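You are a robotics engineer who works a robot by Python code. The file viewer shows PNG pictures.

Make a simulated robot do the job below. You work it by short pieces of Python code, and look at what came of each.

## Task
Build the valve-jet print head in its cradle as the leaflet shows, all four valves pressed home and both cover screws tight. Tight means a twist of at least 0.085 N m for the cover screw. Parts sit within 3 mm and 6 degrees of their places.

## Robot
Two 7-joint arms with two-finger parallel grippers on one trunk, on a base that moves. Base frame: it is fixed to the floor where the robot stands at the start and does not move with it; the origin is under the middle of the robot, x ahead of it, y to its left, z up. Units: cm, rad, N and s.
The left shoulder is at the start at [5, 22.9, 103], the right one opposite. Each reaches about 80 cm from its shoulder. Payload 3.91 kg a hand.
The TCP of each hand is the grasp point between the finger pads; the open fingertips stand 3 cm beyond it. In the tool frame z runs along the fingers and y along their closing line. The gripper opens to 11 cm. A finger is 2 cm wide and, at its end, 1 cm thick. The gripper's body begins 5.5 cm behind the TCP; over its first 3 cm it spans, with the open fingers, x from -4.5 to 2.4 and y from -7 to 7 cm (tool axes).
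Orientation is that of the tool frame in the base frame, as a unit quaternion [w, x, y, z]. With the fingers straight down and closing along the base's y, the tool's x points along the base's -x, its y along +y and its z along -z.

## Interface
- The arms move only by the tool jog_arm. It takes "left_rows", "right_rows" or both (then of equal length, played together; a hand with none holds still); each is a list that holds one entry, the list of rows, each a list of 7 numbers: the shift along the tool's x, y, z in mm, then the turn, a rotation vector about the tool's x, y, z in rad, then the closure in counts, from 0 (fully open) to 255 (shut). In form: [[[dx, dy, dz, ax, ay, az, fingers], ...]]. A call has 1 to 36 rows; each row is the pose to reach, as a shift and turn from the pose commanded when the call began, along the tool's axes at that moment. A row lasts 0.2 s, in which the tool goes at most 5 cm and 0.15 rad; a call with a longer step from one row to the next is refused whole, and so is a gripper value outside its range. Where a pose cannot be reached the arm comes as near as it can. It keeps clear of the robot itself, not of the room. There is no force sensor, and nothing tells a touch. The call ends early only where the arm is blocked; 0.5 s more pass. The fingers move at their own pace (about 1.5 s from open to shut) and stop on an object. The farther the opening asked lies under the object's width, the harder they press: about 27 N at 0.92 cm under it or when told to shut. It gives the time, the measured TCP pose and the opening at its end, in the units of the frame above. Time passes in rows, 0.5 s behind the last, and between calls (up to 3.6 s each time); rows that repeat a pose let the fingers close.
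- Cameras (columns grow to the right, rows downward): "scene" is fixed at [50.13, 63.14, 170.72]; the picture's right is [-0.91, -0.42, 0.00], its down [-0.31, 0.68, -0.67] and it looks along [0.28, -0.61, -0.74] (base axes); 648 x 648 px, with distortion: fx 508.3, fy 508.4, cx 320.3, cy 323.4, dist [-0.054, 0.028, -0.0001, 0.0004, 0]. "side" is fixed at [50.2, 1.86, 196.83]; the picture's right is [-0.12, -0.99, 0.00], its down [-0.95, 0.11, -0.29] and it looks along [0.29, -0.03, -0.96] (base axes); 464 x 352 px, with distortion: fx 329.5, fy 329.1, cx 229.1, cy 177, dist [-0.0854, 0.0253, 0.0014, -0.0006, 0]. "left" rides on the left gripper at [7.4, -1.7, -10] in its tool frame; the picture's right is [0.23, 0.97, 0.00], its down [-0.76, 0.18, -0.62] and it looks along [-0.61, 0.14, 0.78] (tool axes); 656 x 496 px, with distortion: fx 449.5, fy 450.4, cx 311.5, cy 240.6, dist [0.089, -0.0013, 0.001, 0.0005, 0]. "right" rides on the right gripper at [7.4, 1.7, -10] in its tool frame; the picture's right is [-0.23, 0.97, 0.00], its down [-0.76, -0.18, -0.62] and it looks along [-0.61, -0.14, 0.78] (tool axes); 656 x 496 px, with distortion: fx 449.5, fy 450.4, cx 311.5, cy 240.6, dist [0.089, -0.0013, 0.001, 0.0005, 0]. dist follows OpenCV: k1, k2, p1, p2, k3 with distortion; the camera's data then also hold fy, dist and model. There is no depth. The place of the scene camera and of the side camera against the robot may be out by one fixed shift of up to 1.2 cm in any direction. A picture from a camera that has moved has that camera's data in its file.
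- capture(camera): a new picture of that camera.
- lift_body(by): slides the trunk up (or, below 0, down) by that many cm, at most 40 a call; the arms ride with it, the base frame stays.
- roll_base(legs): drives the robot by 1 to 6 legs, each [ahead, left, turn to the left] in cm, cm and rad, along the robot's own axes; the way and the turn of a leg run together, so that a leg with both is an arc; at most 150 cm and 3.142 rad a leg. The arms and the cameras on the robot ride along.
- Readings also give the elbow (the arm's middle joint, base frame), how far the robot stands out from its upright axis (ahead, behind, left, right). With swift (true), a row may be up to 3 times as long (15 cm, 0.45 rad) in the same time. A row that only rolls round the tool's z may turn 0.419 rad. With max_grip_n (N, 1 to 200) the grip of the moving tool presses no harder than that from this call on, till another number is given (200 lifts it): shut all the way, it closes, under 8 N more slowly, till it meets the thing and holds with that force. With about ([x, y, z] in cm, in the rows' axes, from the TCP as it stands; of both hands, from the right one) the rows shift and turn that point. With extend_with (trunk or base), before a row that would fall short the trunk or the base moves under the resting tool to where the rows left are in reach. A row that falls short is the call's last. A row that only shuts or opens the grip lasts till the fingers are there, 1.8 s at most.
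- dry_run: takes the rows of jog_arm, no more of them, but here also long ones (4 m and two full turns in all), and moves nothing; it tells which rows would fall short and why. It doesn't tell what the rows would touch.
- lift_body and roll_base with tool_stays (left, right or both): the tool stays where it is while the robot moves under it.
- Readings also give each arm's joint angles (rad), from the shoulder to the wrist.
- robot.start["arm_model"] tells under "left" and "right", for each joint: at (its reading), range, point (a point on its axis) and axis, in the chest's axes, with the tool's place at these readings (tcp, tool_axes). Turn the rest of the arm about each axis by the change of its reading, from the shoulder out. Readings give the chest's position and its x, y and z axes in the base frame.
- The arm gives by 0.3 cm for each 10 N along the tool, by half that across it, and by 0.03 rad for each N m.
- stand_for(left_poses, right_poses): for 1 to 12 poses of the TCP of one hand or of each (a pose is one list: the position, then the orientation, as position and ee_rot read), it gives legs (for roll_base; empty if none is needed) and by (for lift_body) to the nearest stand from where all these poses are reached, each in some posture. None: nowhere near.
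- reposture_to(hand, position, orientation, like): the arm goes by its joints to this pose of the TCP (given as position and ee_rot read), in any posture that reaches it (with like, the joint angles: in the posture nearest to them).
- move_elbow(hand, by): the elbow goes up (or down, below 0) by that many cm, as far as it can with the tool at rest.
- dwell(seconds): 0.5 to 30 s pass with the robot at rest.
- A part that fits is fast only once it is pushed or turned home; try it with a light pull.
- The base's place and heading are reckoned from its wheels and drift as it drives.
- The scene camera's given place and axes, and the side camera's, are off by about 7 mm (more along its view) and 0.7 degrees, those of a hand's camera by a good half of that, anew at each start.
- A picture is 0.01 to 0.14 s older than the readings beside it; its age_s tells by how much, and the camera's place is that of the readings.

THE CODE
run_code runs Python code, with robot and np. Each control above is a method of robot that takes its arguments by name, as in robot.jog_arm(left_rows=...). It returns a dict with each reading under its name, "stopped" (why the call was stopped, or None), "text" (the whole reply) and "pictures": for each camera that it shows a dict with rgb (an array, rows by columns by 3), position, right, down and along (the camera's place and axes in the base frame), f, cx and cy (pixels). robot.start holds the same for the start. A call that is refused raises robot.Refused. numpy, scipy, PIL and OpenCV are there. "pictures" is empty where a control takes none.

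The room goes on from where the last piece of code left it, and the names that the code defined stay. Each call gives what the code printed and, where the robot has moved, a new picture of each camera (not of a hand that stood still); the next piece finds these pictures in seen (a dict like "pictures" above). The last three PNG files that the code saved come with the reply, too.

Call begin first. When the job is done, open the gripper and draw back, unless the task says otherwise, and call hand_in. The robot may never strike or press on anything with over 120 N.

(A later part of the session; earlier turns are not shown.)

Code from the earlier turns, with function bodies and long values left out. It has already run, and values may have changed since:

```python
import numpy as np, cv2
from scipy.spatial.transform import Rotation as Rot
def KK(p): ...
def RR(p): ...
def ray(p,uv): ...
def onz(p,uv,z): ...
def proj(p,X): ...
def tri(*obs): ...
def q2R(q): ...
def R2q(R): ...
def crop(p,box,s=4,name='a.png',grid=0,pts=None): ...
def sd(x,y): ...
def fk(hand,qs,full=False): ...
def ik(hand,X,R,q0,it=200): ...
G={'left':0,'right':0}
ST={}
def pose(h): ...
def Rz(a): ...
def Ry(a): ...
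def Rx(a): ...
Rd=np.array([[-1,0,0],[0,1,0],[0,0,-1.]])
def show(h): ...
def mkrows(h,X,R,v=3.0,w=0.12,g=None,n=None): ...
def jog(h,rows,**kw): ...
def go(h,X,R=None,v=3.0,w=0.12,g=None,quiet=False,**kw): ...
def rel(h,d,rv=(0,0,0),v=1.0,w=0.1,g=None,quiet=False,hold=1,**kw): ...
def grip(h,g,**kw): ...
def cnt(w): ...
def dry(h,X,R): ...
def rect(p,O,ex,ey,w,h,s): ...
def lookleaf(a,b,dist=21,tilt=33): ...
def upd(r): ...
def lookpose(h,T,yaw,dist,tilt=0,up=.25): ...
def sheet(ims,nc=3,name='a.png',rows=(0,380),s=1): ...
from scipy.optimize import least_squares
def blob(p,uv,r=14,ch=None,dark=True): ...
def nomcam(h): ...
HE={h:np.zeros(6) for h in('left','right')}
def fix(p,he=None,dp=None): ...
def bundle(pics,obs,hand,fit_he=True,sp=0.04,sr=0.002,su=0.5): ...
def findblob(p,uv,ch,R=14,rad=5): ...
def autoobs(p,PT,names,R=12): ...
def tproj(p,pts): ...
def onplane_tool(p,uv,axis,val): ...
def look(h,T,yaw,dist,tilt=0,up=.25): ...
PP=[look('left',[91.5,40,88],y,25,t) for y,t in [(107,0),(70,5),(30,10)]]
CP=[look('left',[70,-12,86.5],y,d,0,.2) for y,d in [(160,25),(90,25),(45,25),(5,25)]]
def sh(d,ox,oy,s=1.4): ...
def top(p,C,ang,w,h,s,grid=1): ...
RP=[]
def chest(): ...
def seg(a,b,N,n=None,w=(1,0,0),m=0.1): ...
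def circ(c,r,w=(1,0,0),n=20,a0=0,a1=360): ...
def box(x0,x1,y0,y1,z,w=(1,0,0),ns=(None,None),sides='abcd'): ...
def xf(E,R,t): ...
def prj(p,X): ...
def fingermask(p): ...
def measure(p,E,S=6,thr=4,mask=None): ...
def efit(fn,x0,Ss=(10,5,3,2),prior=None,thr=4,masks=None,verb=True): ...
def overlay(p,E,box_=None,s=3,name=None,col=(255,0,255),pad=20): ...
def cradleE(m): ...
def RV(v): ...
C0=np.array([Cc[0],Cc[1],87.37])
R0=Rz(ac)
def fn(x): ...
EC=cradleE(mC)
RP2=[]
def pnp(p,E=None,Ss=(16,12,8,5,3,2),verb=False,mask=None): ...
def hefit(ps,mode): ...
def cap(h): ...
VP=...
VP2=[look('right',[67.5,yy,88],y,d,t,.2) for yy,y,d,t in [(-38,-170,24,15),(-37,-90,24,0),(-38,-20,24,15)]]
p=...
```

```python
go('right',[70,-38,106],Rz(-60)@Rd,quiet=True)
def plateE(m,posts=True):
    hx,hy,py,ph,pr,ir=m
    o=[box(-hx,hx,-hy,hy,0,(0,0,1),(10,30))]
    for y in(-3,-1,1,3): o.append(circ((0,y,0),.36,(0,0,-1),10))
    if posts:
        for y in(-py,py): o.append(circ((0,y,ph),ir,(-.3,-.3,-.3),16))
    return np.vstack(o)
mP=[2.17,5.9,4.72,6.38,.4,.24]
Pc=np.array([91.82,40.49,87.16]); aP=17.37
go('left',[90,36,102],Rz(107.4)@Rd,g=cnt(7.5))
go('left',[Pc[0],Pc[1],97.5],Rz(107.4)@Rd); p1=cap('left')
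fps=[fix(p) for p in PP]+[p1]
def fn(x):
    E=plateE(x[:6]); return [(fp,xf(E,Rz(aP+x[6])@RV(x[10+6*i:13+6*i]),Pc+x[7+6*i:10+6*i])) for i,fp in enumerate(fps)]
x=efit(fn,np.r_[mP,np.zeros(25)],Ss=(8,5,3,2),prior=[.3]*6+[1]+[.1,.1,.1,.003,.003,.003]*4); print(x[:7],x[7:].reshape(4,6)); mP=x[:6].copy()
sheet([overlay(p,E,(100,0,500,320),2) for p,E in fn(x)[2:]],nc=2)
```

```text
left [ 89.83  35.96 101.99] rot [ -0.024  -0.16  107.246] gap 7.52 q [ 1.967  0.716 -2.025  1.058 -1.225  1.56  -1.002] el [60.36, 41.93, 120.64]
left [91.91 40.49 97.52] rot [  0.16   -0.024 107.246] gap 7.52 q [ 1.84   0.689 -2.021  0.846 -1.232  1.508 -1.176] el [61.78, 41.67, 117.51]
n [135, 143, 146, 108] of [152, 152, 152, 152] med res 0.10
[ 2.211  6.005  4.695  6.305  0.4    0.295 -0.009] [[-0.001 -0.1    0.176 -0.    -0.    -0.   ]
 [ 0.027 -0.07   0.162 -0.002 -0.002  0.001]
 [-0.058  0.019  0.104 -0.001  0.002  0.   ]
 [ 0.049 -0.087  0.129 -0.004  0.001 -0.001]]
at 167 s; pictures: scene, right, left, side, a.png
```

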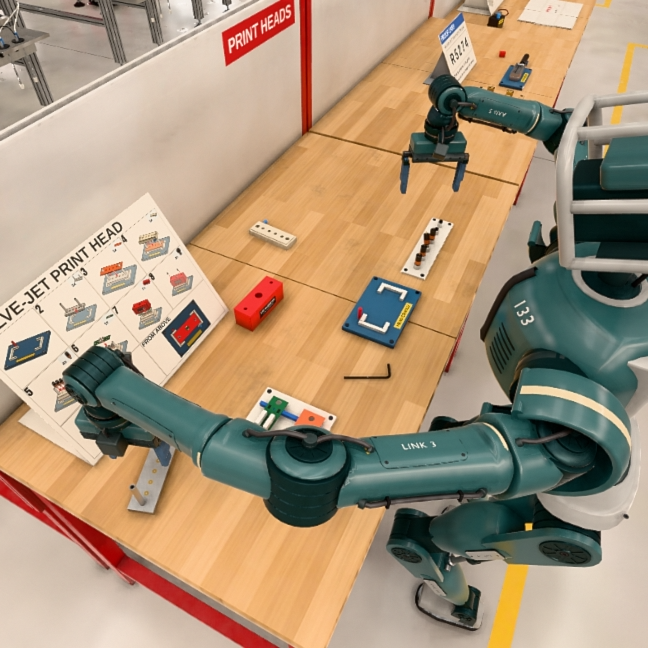

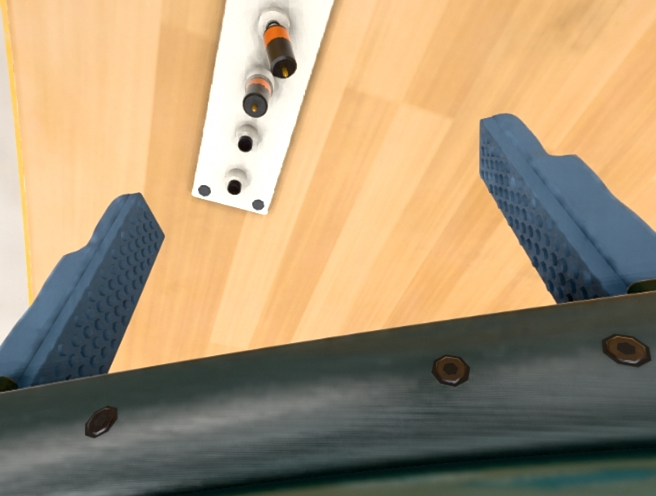

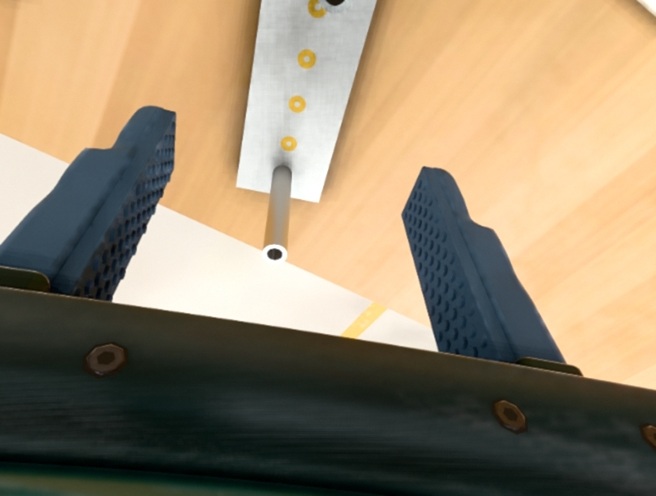

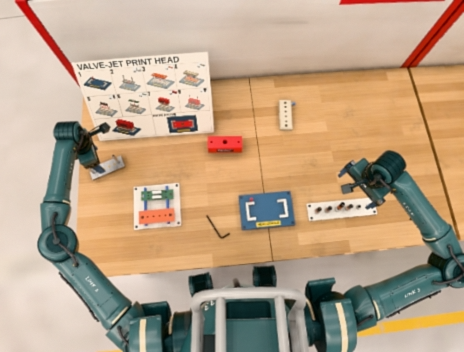

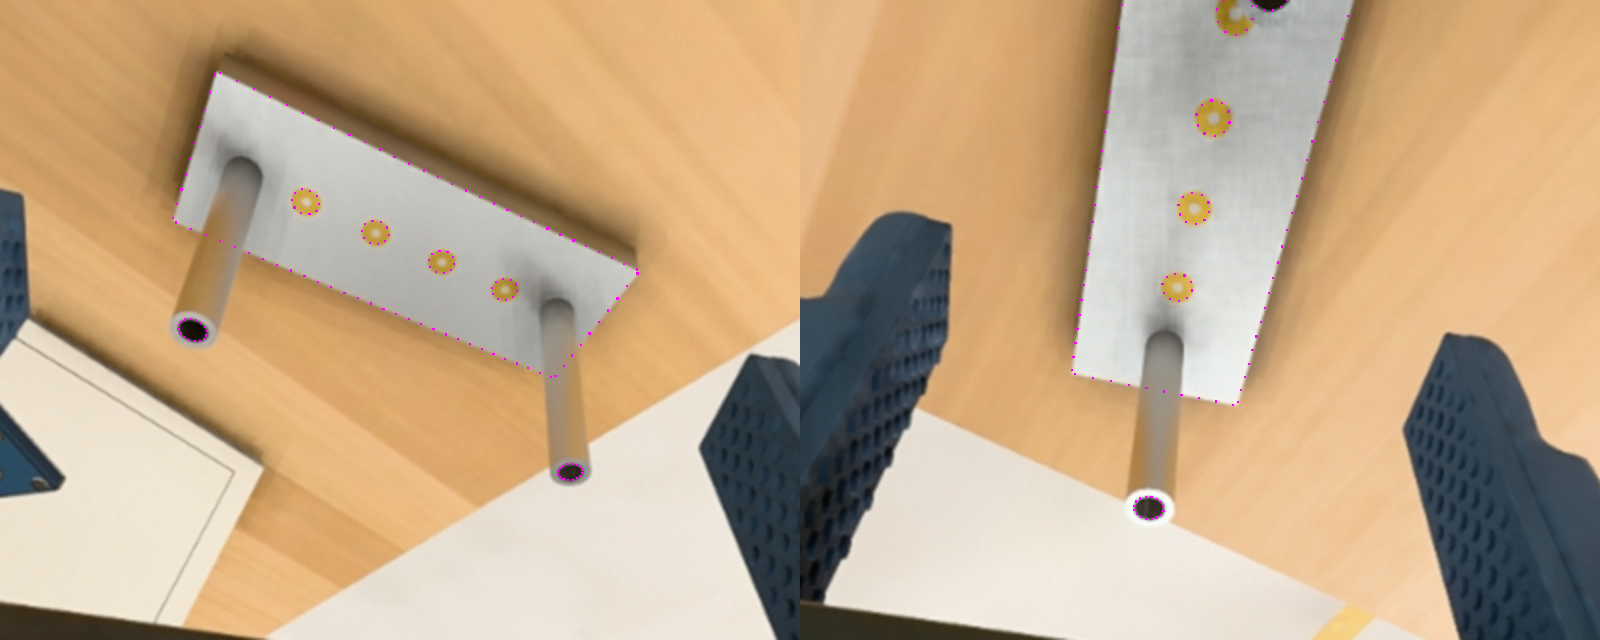

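```python
Pc=Pc+np.array([0.04,-0.08,0.13])
go('left',[Pc[0],Pc[1],92],Rz(107.37)@Rd,v=2,g=cnt(6.2))
go('left',[Pc[0],Pc[1],89.55],Rz(107.37)@Rd,v=1); p=cap('left')
EP=plateE(mP)
def fitobj(p,E,R,t,prior=(.3,.3,.3,.03,.03,.03),Ss=(10,6,3,2),verb=True,thr=4):
    ps=p if isinstance(p,list) else [p]
    x=efit(lambda x:[(q,xf(E,RV(x[3:])@R,t+x[:3])) for q in ps],np.zeros(6),Ss=Ss,prior=prior,verb=verb,thr=thr)
    return RV(x[3:])@R,t+x[:3]
def eul(R): return Rot.from_matrix(R).as_euler('xyz',degrees=True)
R,t=fitobj(p,EP,Rz(aP),Pc); print(t,eul(R)); X,Rt=p['tcp']; print('in tool',Rt.T@(t-X))
overlay(p,xf(EP,R,t),(100,0,560,340),2,'a.png')
```

```text
left [91.85 40.56 91.84] rot [  0.16   -0.024 107.246] gap 6.18 q [ 1.74   0.698 -2.018  0.862 -1.248  1.407 -1.168] el [62.0, 41.46, 115.34]
left [91.75 40.38 89.65] rot [ -0.185  -0.135 107.819] gap 6.18 q [ 1.7    0.698 -2.018  0.867 -1.257  1.361 -1.154] el [62.11, 41.49, 114.38]
n [107] of [152] med res 0.12
[91.746 40.474 87.264] [-0.051  0.064 17.365]
in tool [-0.056 -0.005  2.372]
at 169 s; pictures: scene, left, side, a.png
```

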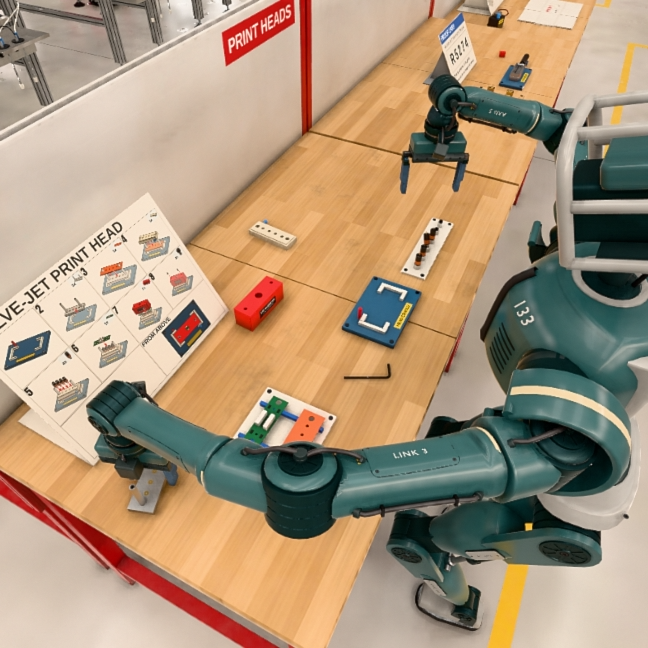

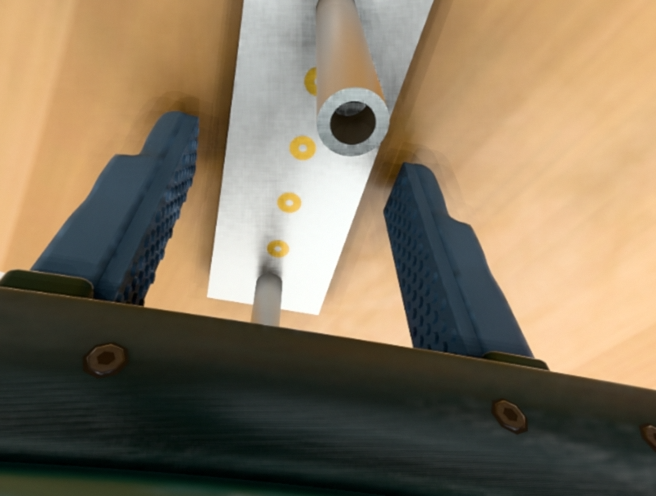

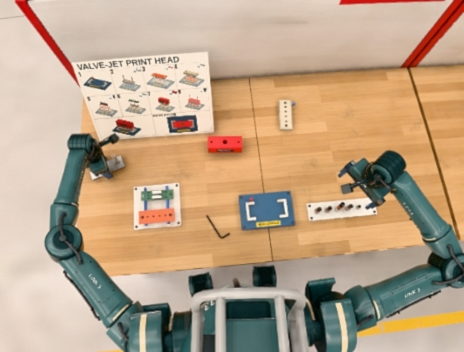

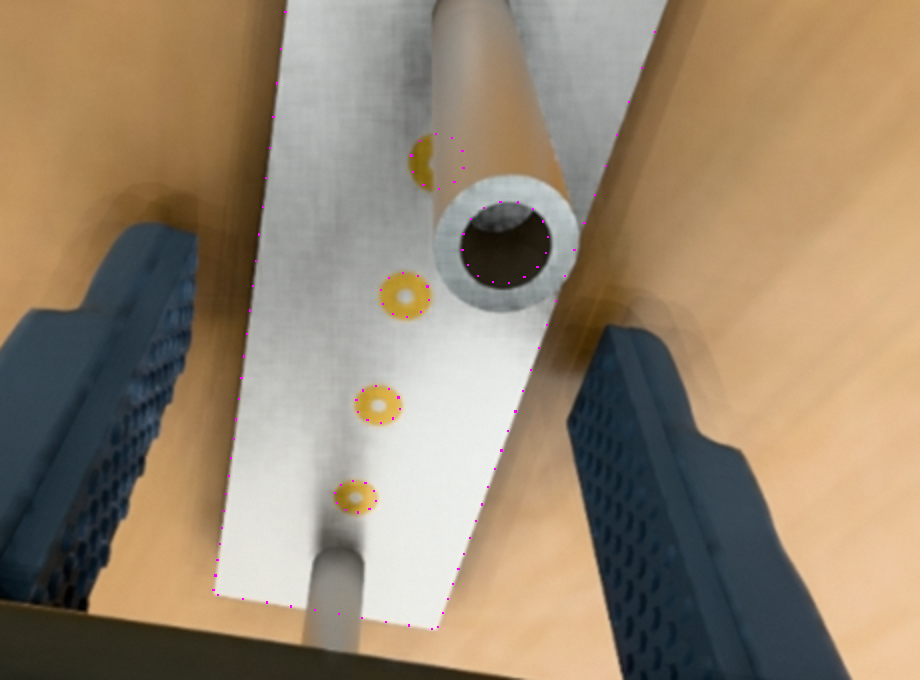

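```python
src6=r'''
CMD={h:pose(h) for h in('left','right')}
def blend(h,k):
    X,R=CMD[h]; Xm,Rm=pose(h); CMD[h]=(X+k*(Xm-X),RV(k*Rot.from_matrix(Rm@R.T).as_rotvec())@R)
def jog(h,rows,**kw):
    r=upd(robot.jog_arm(**{h+'_rows':[rows]},**kw)); G[h]=rows[-1][6]
    if ST['short']: CMD[h]=pose(h)
    else:
        X,R=CMD[h]; l=np.array(rows[-1],float); CMD[h]=(X+R@l[:3]/10,R@RV(l[3:6]))
    return r
def mkrows(h,X,R,v=3.0,w=0.12,g=None,n=None):
    X0,R0=CMD[h]; d=R0.T@(np.array(X,float)-X0); a=Rot.from_matrix(R0.T@R).as_rotvec()
    if n is None: n=int(max(1,np.ceil(np.linalg.norm(d)/v-1e-6),np.ceil(np.linalg.norm(a)/w-1e-6)))
    g=G[h] if g is None else g
    return [[*map(float,d*10*(i/n)),*map(float,a*(i/n)),int(g)] for i in range(1,n+1)]
class Short(Exception): pass
def go(h,X,R=None,v=3.0,w=0.12,g=None,quiet=False,k=0.3,hold=1,**kw):
    if R is None: R=CMD[h][1]
    X=np.array(X,float)
    while True:
        rows=mkrows(h,X,R,v,w,g); last=len(rows)<=36-hold
        r=jog(h,rows+[rows[-1]]*hold if last else rows[:30],**kw)
        if ST['short']: show(h); raise Short()
        if last: break
    if k: blend(h,k)
    if not quiet: show(h)
    return r
def rel(h,d,rv=(0,0,0),v=1.0,w=0.1,g=None,quiet=False,hold=1,**kw):
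    X,R=CMD[h]; r=go(h,X+np.array(d,float),RV(np.radians(np.array(rv,float)))@R,v,w,g,True,0,hold,**kw)
    if not quiet: lag(h)
    return r
def lag(h):
    X,R=CMD[h]; Xm,Rm=pose(h); print(h,'at',Xm,'meas-cmd',Xm-X,np.degrees(Rot.from_matrix(Rm@R.T).as_rotvec()).round(2),'gap',ST[h+'_finger_gap'])
def resync():
    for h in CMD: CMD[h]=pose(h)
def tiplow(X,R,gap=11):
    return min((X+R@np.array([x,y,3]))[2] for x in(-1,1) for y in(-gap/2-1,gap/2+1))
def look(h,T,yaw,dist,tilt=0,up=.25,zmin=93):
    X,Rt=lookpose(h,T,yaw,dist,tilt,up)
    assert tiplow(X,Rt)>zmin,('too low',tiplow(X,Rt))
    go(h,X,Rt,w=.14,quiet=True)
    return cap(h)
def intool(p,R,t):
    X,Rt=p['tcp']; return Rt.T@R,Rt.T@(t-X)
def fromtool(p,Rr,tr):
    X,Rt=p['tcp']; return Rt@Rr,X+Rt@tr
'''
exec(src6); open('h6.py','w').write(src6)
CMD['left']=(np.array([91.8,40.42,89.6]),Rz(107.6)@Rd)
rel('left',[0,0,-0.12],rv=(0,0,-.2))
grip('left',255)
rel('left',[0,0,3],v=.6)
p=cap('left'); R,t=fitobj(p,EP,Rz(aP),p['tcp'][0]+[0,0,-2.25]); HP=intool(p,R,t); print(eul(R),HP[1],eul(HP[0]@(Rz(90)@Rd)))
overlay(p,xf(EP,R,t),(100,0,560,340),2,'a.png')
```

```text
left at [91.89 40.25 89.44] meas-cmd [ 0.09 -0.17 -0.04] [ 0.18 -0.14  0.26] gap 6.18
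left gap 4.37
left at [91.78 40.34 92.63] meas-cmd [-0.02 -0.08  0.15] [ 0.18 -0.14  0.26] gap 4.37
n [87] of [152] med res 0.18
[-0.074 -0.041 17.405] [-0.122  0.051  2.219] [-0.147  0.057  0.352]
at 172 s; pictures: scene, left, side, a.png
```

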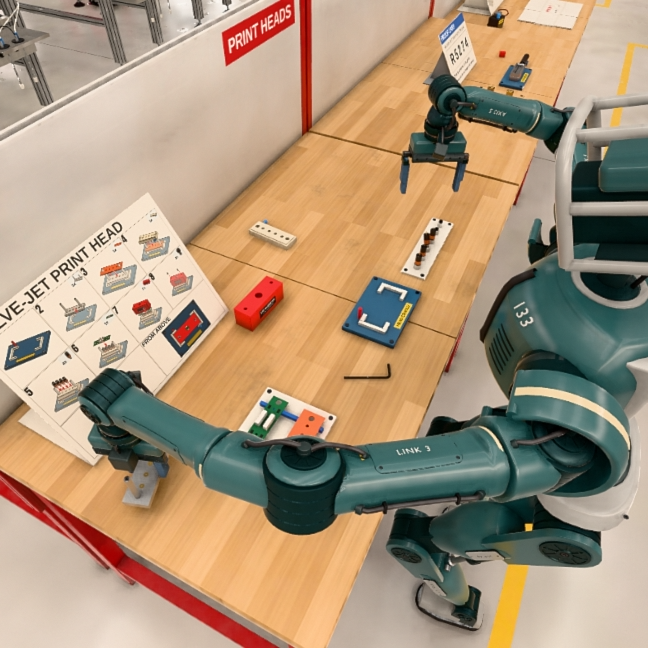

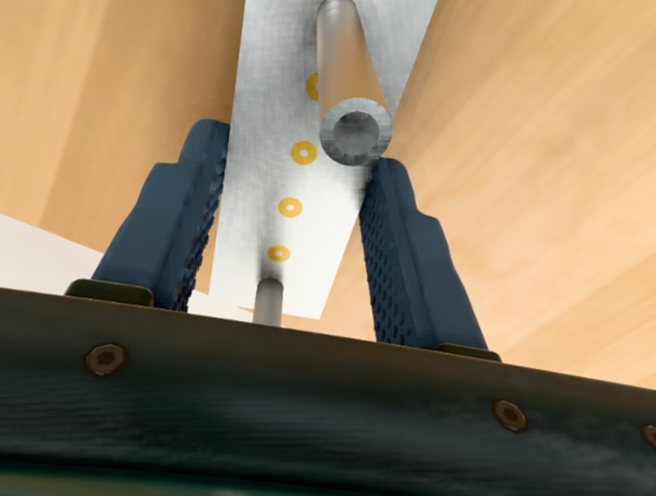

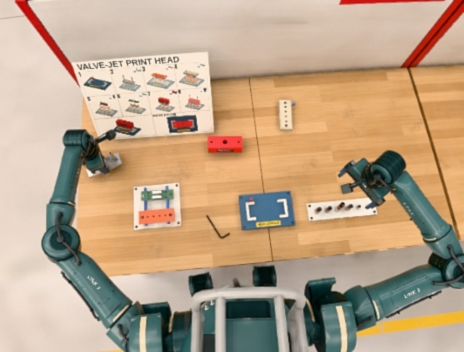

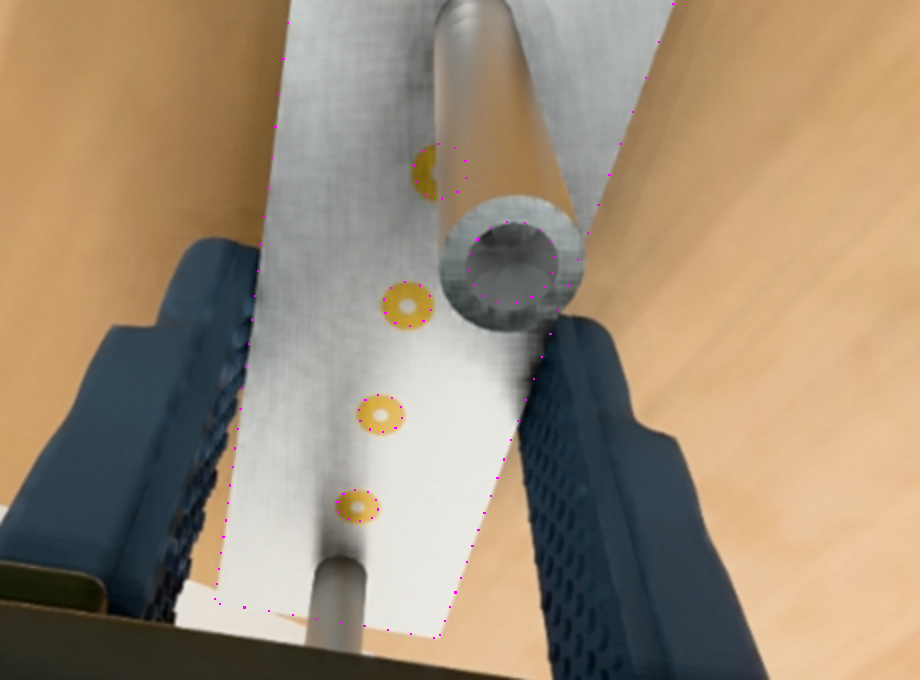

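```python
go('left',[90,38,100],v=2,quiet=True)
def handfor(H,Ro,to):
    Rt=Ro@H[0].T; return to-Rt@H[1],Rt
Xp,Rp=handfor(HP,R0,C0+[0,0,1.0]); print(Xp,eul(Rp@Rd.T))
go('left',Xp+[0,0,9],Rp,v=3)
go('left',Xp+[0,0,3.5],Rp,v=2)
go('right',[84,-34,104],Rz(-130)@Rd,quiet=True)
Xo,Ro=lookpose('right',C0+[0,-1,1.5],-165,27,15,.2); print(Xo,tiplow(Xo,Ro)); dry('right',Xo,Ro)
```

```text
[ 70.33  -13.563  90.589] [-0.147 -0.056 88.887]
left [ 70.38 -13.67  99.5 ] rot [-0.407  0.24  89.027] gap 4.37 q [ 2.005 -0.182 -1.808  1.391 -1.089  1.358 -0.126] el [65.12, 15.69, 124.07]
left [ 70.27 -13.79  94.08] rot [-0.406  0.078 89.027] gap 4.37 q [ 1.939 -0.208 -1.895  1.412 -1.136  1.255 -0.105] el [65.71, 14.76, 121.62]
[ 78.472 -13.339 101.127] 97.9706887946301
every row is in reach
at 182 s; pictures: scene, right, left, side
```

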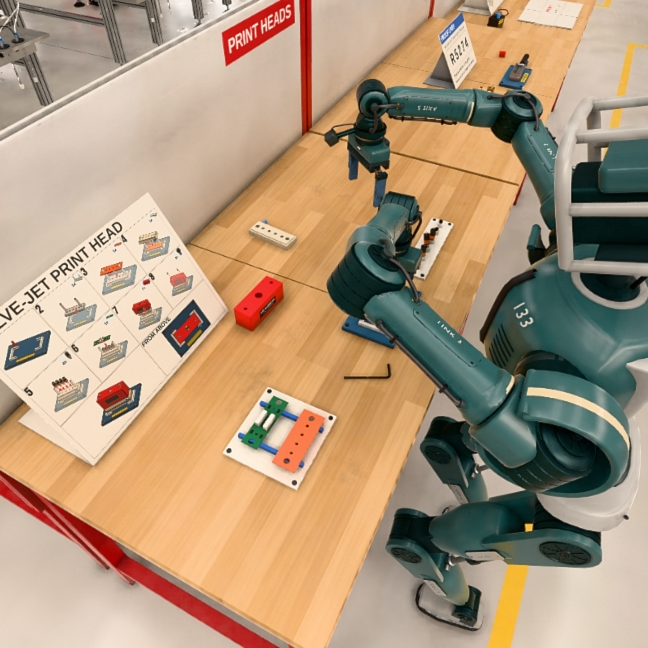

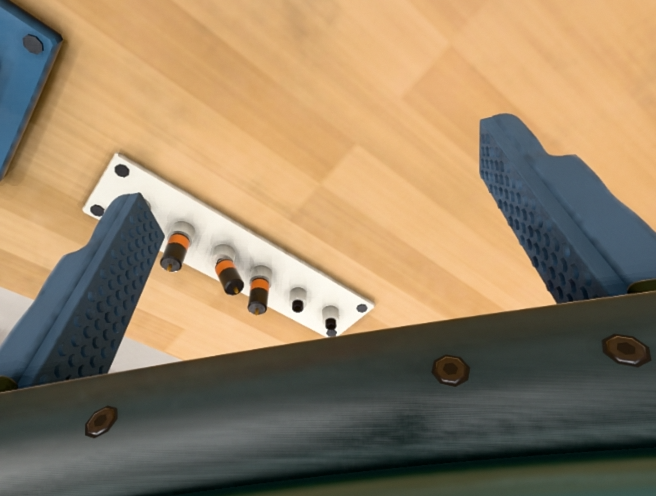

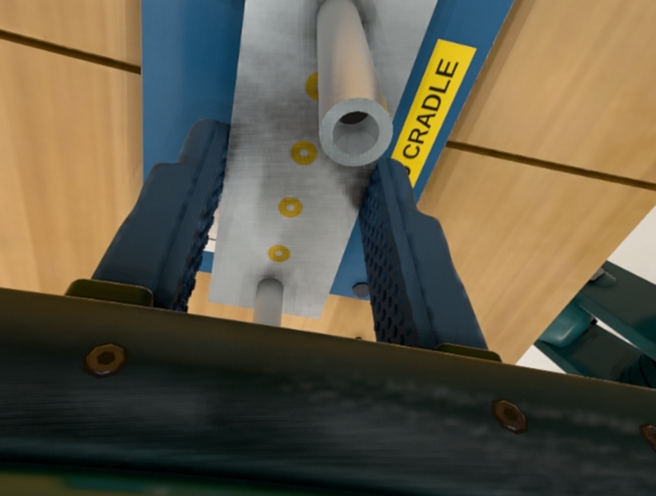

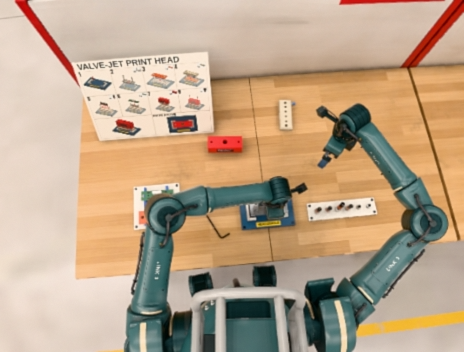

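```python
OBS=(np.array([84,-15.5,96.5]),Rz(-167)@Ry(-25)@Rd)
go('right',[87,-22,101],Rz(-160)@Ry(-20)@Rd)
go('right',*OBS)
pr=cap('right'); pl=cap('left')
crop(pr,(100,0,560,330),3,'a.png')
```

```text
right [ 87.08 -21.89 101.02] rot [  -0.084  -20.346 -159.969] gap 11.0 q [ 1.866  0.394 -1.936  0.965 -1.147  1.878  0.176] el [66.3, -32.94, 119.32]
right [ 84.09 -15.61  96.57] rot [  -0.252  -25.194 -166.771] gap 11.0 q [ 1.806  0.316 -1.96   1.045 -1.028  1.815  0.445] el [67.42, -30.54, 117.5]
at 185 s; pictures: scene, right, side, a.png
```

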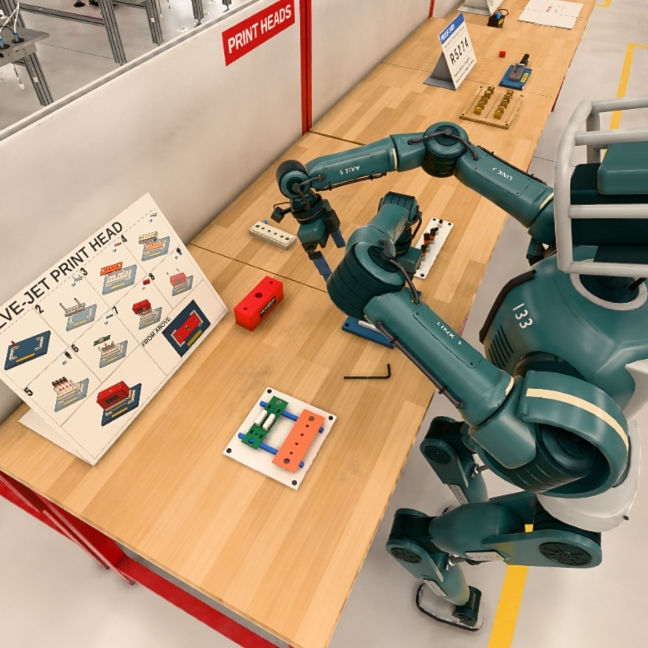

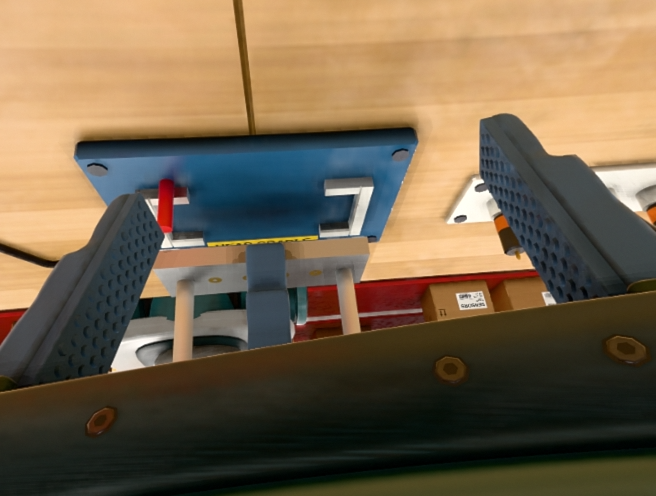

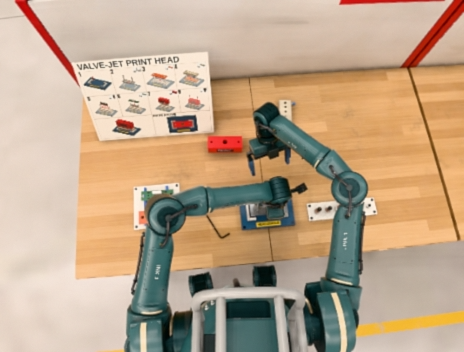

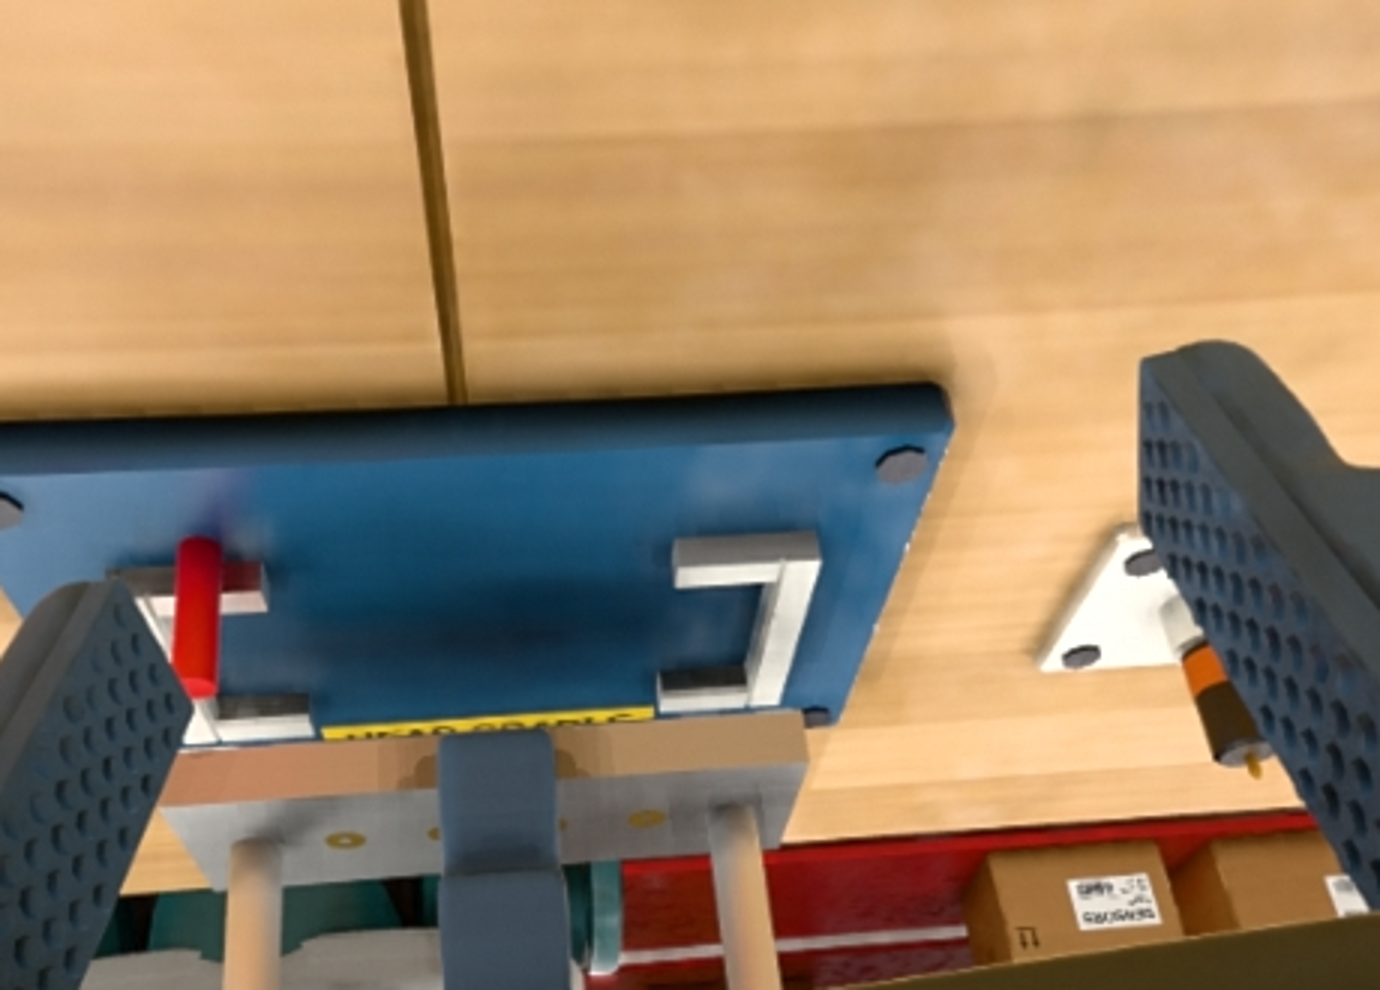

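```python
def rim(p,hx,hy):
    c=R0.T@(p['position']-C0); s=('a' if c[0]>-hx+1 else '')+('b' if c[0]<hx-1 else '')+('c' if c[1]>-hy+1 else '')+('d' if c[1]<hy-1 else '')
    E=box(-hx,hx,-hy,hy,0,(-.6,0,.4),(16,24),s)
    return E[(np.abs(E[:,0])<hx-.5)|(np.abs(E[:,1])<hy-.5)]
tr=[pnp(p) for p in CP+RP2]
x=efit(lambda x:[(q,xf(rim(q,*x),R0,C0)) for q in tr],[6.0,9.0],Ss=(6,3,2)); print(x); RIM=x
def hullmask(p,pts,m=None,d=2):
    m=fingermask(p) if m is None else m
    z=np.zeros_like(m); cv2.fillConvexPoly(z,cv2.convexHull(prj(p,np.array(pts,float)).astype(np.int32)),1)
    return m|cv2.dilate(z,np.ones((2*d+1,2*d+1),np.uint8))
def boxpts(R,t,x0,x1,y0,y1,z0,z1): return np.array([[x,y,z] for x in(x0,x1) for y in(y0,y1) for z in(z0,z1)])@R.T+t
def handmask(p,h,m=None):
    X,R=pose(h); g=ST[h+'_finger_gap']/2
    for s in(-1,1): m=hullmask(p,boxpts(R,X,-1.1,1.1,s*g,s*(g+1.6),-5,3),m)
    return m
def pnp2(p,mask,Ss=(8,5,3,2),verb=True):
    return pnp(p,np.vstack([EC,rim(p,*RIM)]),Ss,verb,mask)
OBS=(np.array([84.5,-14,98.5]),Rz(-167)@Ry(-25)@Rd); go('right',*OBS,quiet=True)
rel('left',[0,0,-2.4])
pr=cap('right'); pl=cap('left')
def plate_check(pl,pr):
    R,t=fromtool(pl,*HP)
    ql=pnp2(pl,hullmask(pl,boxpts(R,t,-2.3,2.3,-6.1,6.1,-1,0),hullmask(pl,boxpts(R,t,-.5,.5,-5.2,-4.2,0,6.3))))
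    qr=pnp2(pr,handmask(pr,'left',hullmask(pr,boxpts(R,t,-2.3,2.3,-6.1,6.1,-1,0))))
    print('dx',ql['dx'][:3],qr['dx'][:3])
    E=plateE(mP,False); out=[]
    for q in(ql,qr):
        R1,t1=fitobj(q,E,R,t,prior=(.15,.15,.15,.004,.004,.01),Ss=(6,3,2)); print('plate in cradle',R0.T@(t1-C0),eul(R0.T@R1))
        out.append(overlay(q,np.vstack([xf(E,R1,t1),xf(EC,R0,C0),xf(rim(q,*RIM),R0,C0)]),(100,0,540,320),2.2))
    sheet(out,nc=2); return ql,qr
ql,qr=plate_check(pl,pr)
```

```text
Traceback (most recent call last):
  File "code33", line 7, in <module>
    x=efit(lambda x:[(q,xf(rim(q,*x),R0,C0)) for q in tr],[6.0,9.0],Ss=(6,3,2)); print(x); RIM=x
IndexError: boolean index did not match indexed array along axis 0; size of axis is 0 but size of corresponding boolean axis is 50
at 185 s; pictures: none, as the robot has not moved
```

```python
def rim(p,hx,hy):
    c=R0.T@(p['position']-C0); s=('a' if c[0]>-5 else '')+('b' if c[0]<5 else '')+('c' if c[1]>-8 else '')+('d' if c[1]<8 else '')
    E=box(-hx,hx,-hy,hy,0,(-.6,0,.4),(16,24),s); E0=box(-6,6,-9,9,0,(-.6,0,.4),(16,24),s)
    return E[(np.abs(E0[:,0])<5.5)|(np.abs(E0[:,1])<8.5)]
x=efit(lambda x:[(q,xf(rim(q,*x),R0,C0)) for q in tr],[6.0,9.0],Ss=(6,3,2)); print(x); RIM=x
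def hullmask(p,pts,m=None,d=2):
    m=fingermask(p) if m is None else m
    z=np.zeros_like(m); cv2.fillConvexPoly(z,cv2.convexHull(prj(p,np.array(pts,float)).astype(np.int32)),1)
    return m|cv2.dilate(z,np.ones((2*d+1,2*d+1),np.uint8))
def boxpts(R,t,x0,x1,y0,y1,z0,z1): return np.array([[x,y,z] for x in(x0,x1) for y in(y0,y1) for z in(z0,z1)])@R.T+t
def handmask(p,h,m=None):
    X,R=pose(h); g=ST[h+'_finger_gap']/2
    for s in(-1,1): m=hullmask(p,boxpts(R,X,-1.1,1.1,s*g,s*(g+1.6),-5,3),m)
    return m
def pnp2(p,mask,Ss=(8,5,3,2),verb=True):
    return pnp(p,np.vstack([EC,rim(p,*RIM)]),Ss,verb,mask)
OBS=(np.array([84.5,-14,98.5]),Rz(-167)@Ry(-25)@Rd); go('right',*OBS,quiet=True)
rel('left',[0,0,-2.4])
pr=cap('right'); pl=cap('left')
def plate_check(pl,pr):
    R,t=fromtool(pl,*HP)
    ql=pnp2(pl,hullmask(pl,boxpts(R,t,-2.3,2.3,-6.1,6.1,-1,0),hullmask(pl,boxpts(R,t,-.5,.5,-5.2,-4.2,0,6.3))))
    qr=pnp2(pr,handmask(pr,'left',hullmask(pr,boxpts(R,t,-2.3,2.3,-6.1,6.1,-1,0))))
    print('dx',ql['dx'][:3],qr['dx'][:3])
    E=plateE(mP,False); out=[]
    for q in(ql,qr):
        R1,t1=fitobj(q,E,R,t,prior=(.15,.15,.15,.004,.004,.01),Ss=(6,3,2)); print('plate in cradle',R0.T@(t1-C0),eul(R0.T@R1))
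        out.append(overlay(q,np.vstack([xf(E,R1,t1),xf(EC,R0,C0),xf(rim(q,*RIM),R0,C0)]),(100,0,540,320),2.2))
    sheet(out,nc=2); return ql,qr
ql,qr=plate_check(pl,pr)
```

```text
n [43, 50, 37, 41, 47, 35, 36, 56, 53, 58, 57, 34, 50, 61] of [50, 58, 50, 50, 50, 36, 36, 58, 72, 58, 58, 36, 50, 72] med res 0.43
[5.858 8.831]
left at [ 70.31 -13.83  91.74] meas-cmd [-0.002 -0.199  0.054] [-0.26 -0.18  0.1 ] gap 4.37
n [81] of [260] med res 0.10
n [122] of [238] med res 0.13
dx [ 0.01  -0.158 -0.041] [-0.073 -0.111 -0.259]
n [82] of [120] med res 0.14
plate in cradle [-0.014 -0.069  2.129] [-0.229 -0.219  0.306]
n [82] of [120] med res 0.19
plate in cradle [-0.056 -0.132  2.158] [-0.301 -0.282  0.446]
at 187 s; pictures: scene, right, left, side, a.png
```

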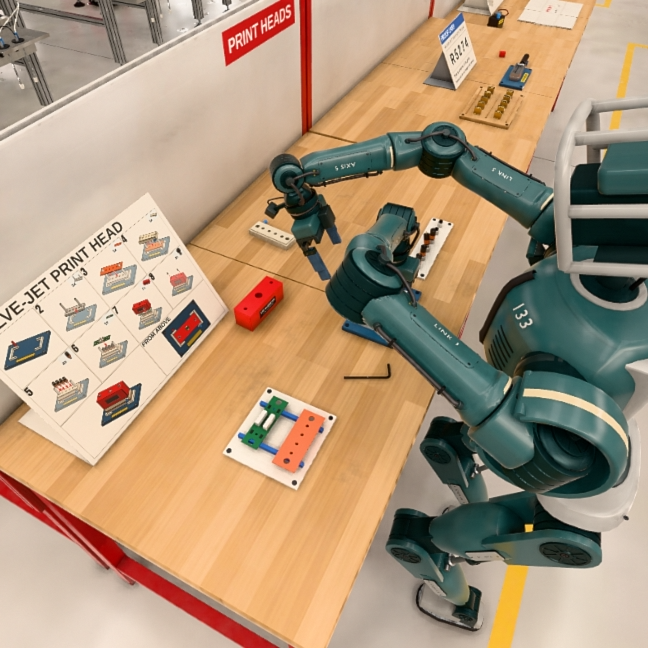

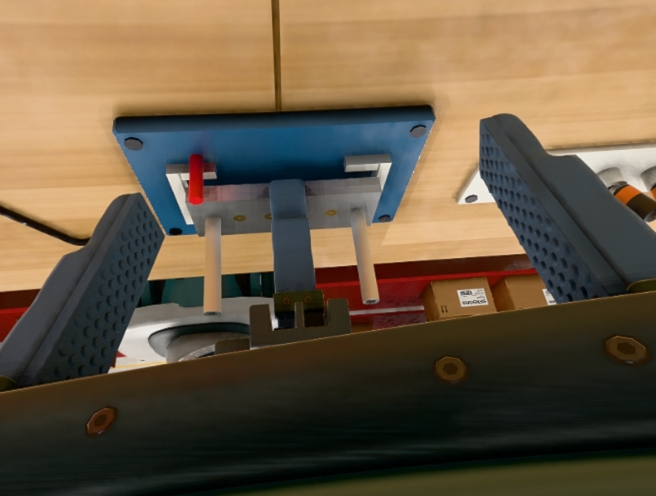

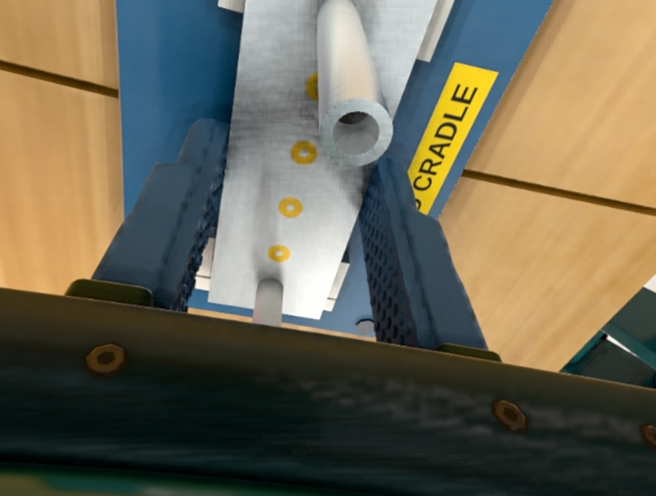

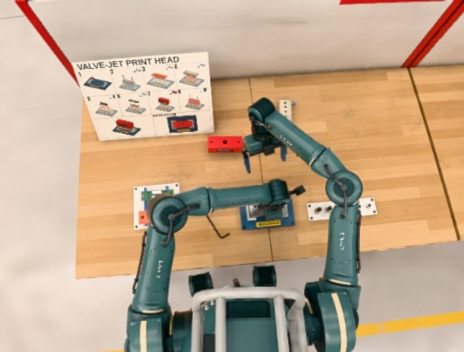

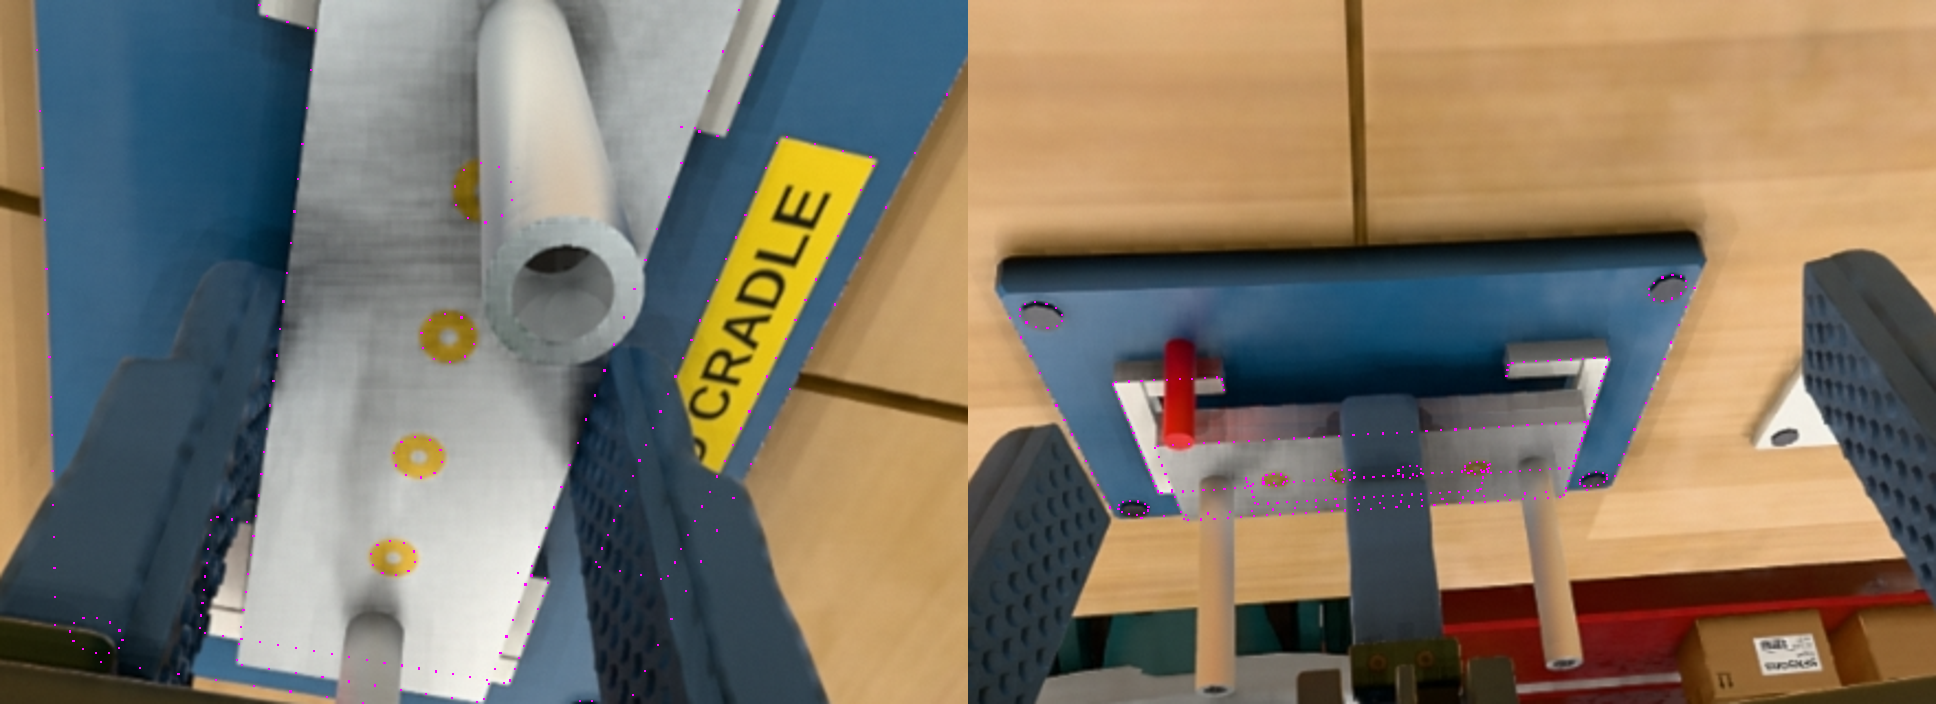

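```python
def pnp2(p,mask,Ss=(8,5,3,2),verb=True): return pnp(p,EC,Ss,verb,mask)
ql,qr=plate_check(pl,pr)
rel('left',[0.02,0.10,-0.3],rv=(.25,.2,-.35))
pr=cap('right'); pl=cap('left'); ql,qr=plate_check(pl,pr)
```

```text
n [55] of [188] med res 0.10
n [92] of [188] med res 0.15
dx [ 0.01  -0.156 -0.039] [-0.074 -0.113 -0.254]
n [82] of [120] med res 0.14
plate in cradle [-0.014 -0.066  2.127] [-0.374 -0.232  0.351]
n [81] of [120] med res 0.18
plate in cradle [-0.059 -0.129  2.155] [-0.308 -0.292  0.466]
left at [ 70.38 -13.7   91.41] meas-cmd [ 0.048 -0.169  0.024] [-0.02 -0.06 -0.2 ] gap 4.37
n [54] of [188] med res 0.11
n [86] of [188] med res 0.16
dx [ 0.029 -0.1    0.036] [-0.069 -0.108 -0.24 ]
n [84] of [120] med res 0.13
plate in cradle [0.036 0.076 1.798] [ 0.147  0.048 -0.175]
n [81] of [120] med res 0.14
plate in cradle [-0.002  0.018  1.82 ] [ 0.142 -0.305 -0.061]
at 188 s; pictures: scene, left, side, a.png
```

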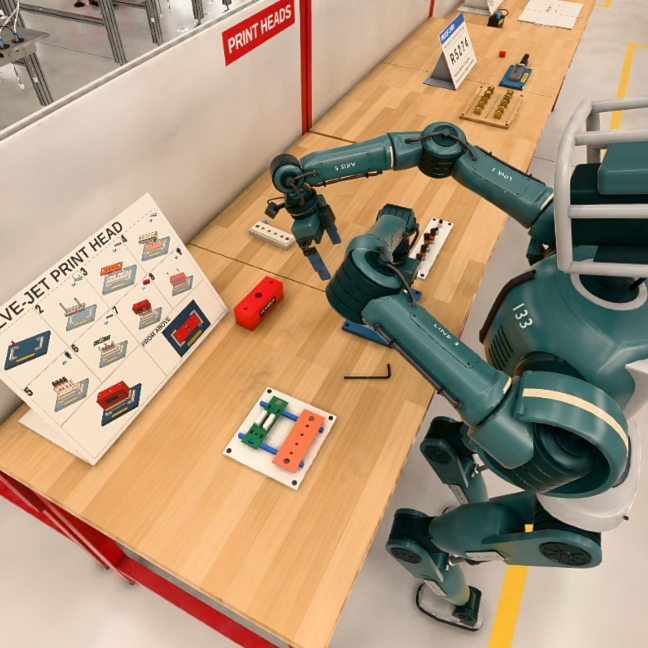

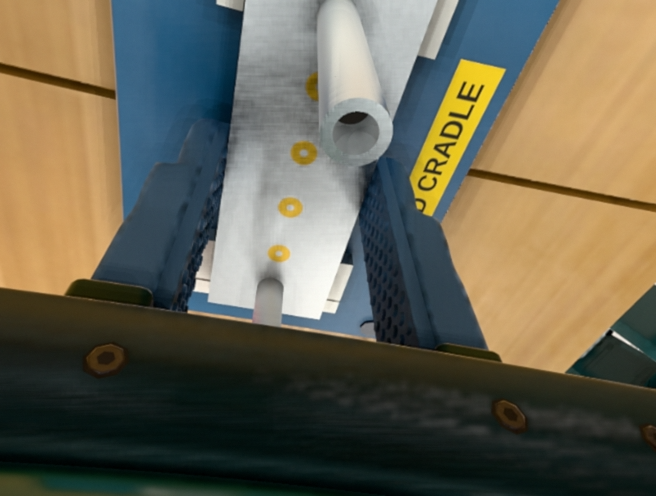

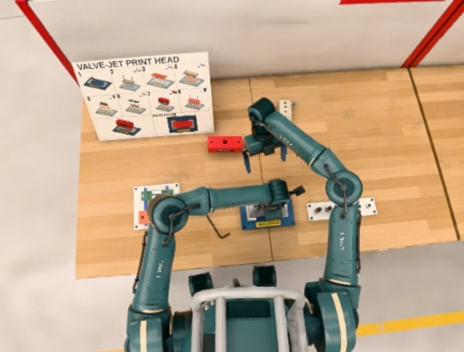

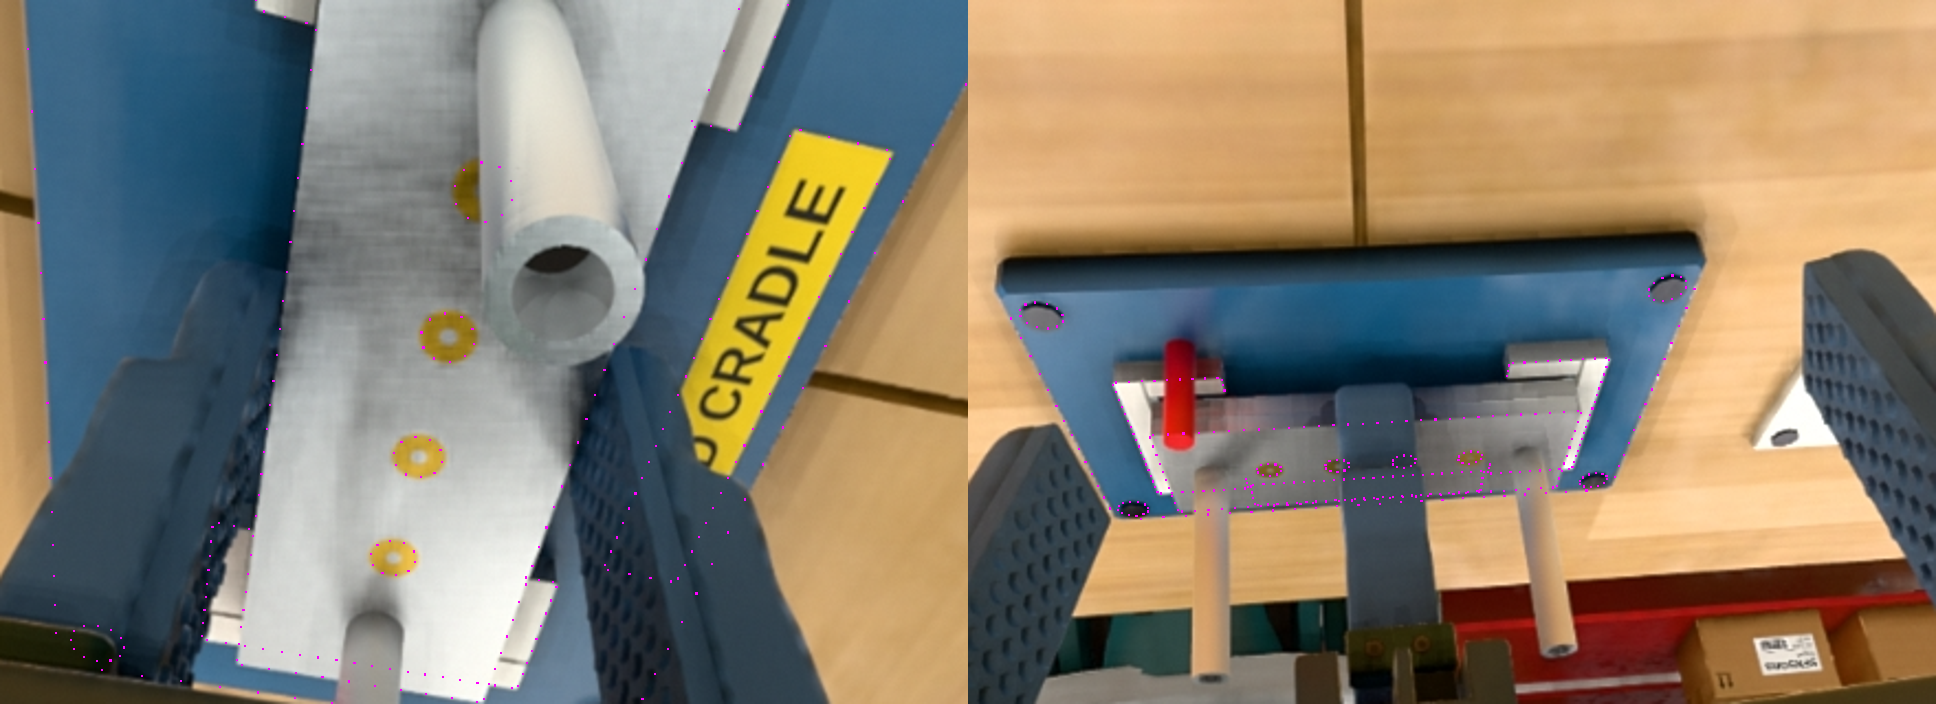

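```python
rel('left',[-0.025,-0.03,-0.45],rv=(-.1,0,.08),v=.15)
pr=cap('right'); pl=cap('left'); ql,qr=plate_check(pl,pr)
```

```text
left at [ 70.34 -13.53  90.99] meas-cmd [0.033 0.031 0.054] [ 0.08 -0.06 -0.28] gap 4.37
n [55] of [188] med res 0.11
n [99] of [188] med res 0.12
dx [ 0.055  0.01  -0.036] [-0.059 -0.109 -0.238]
n [82] of [120] med res 0.14
plate in cradle [-0.019  0.062  1.436] [ 0.093  0.05  -0.152]
n [72] of [120] med res 0.19
plate in cradle [-0.09  -0.001  1.435] [ 0.16  -0.205 -0.11 ]
at 189 s; pictures: scene, left, side, a.png
```

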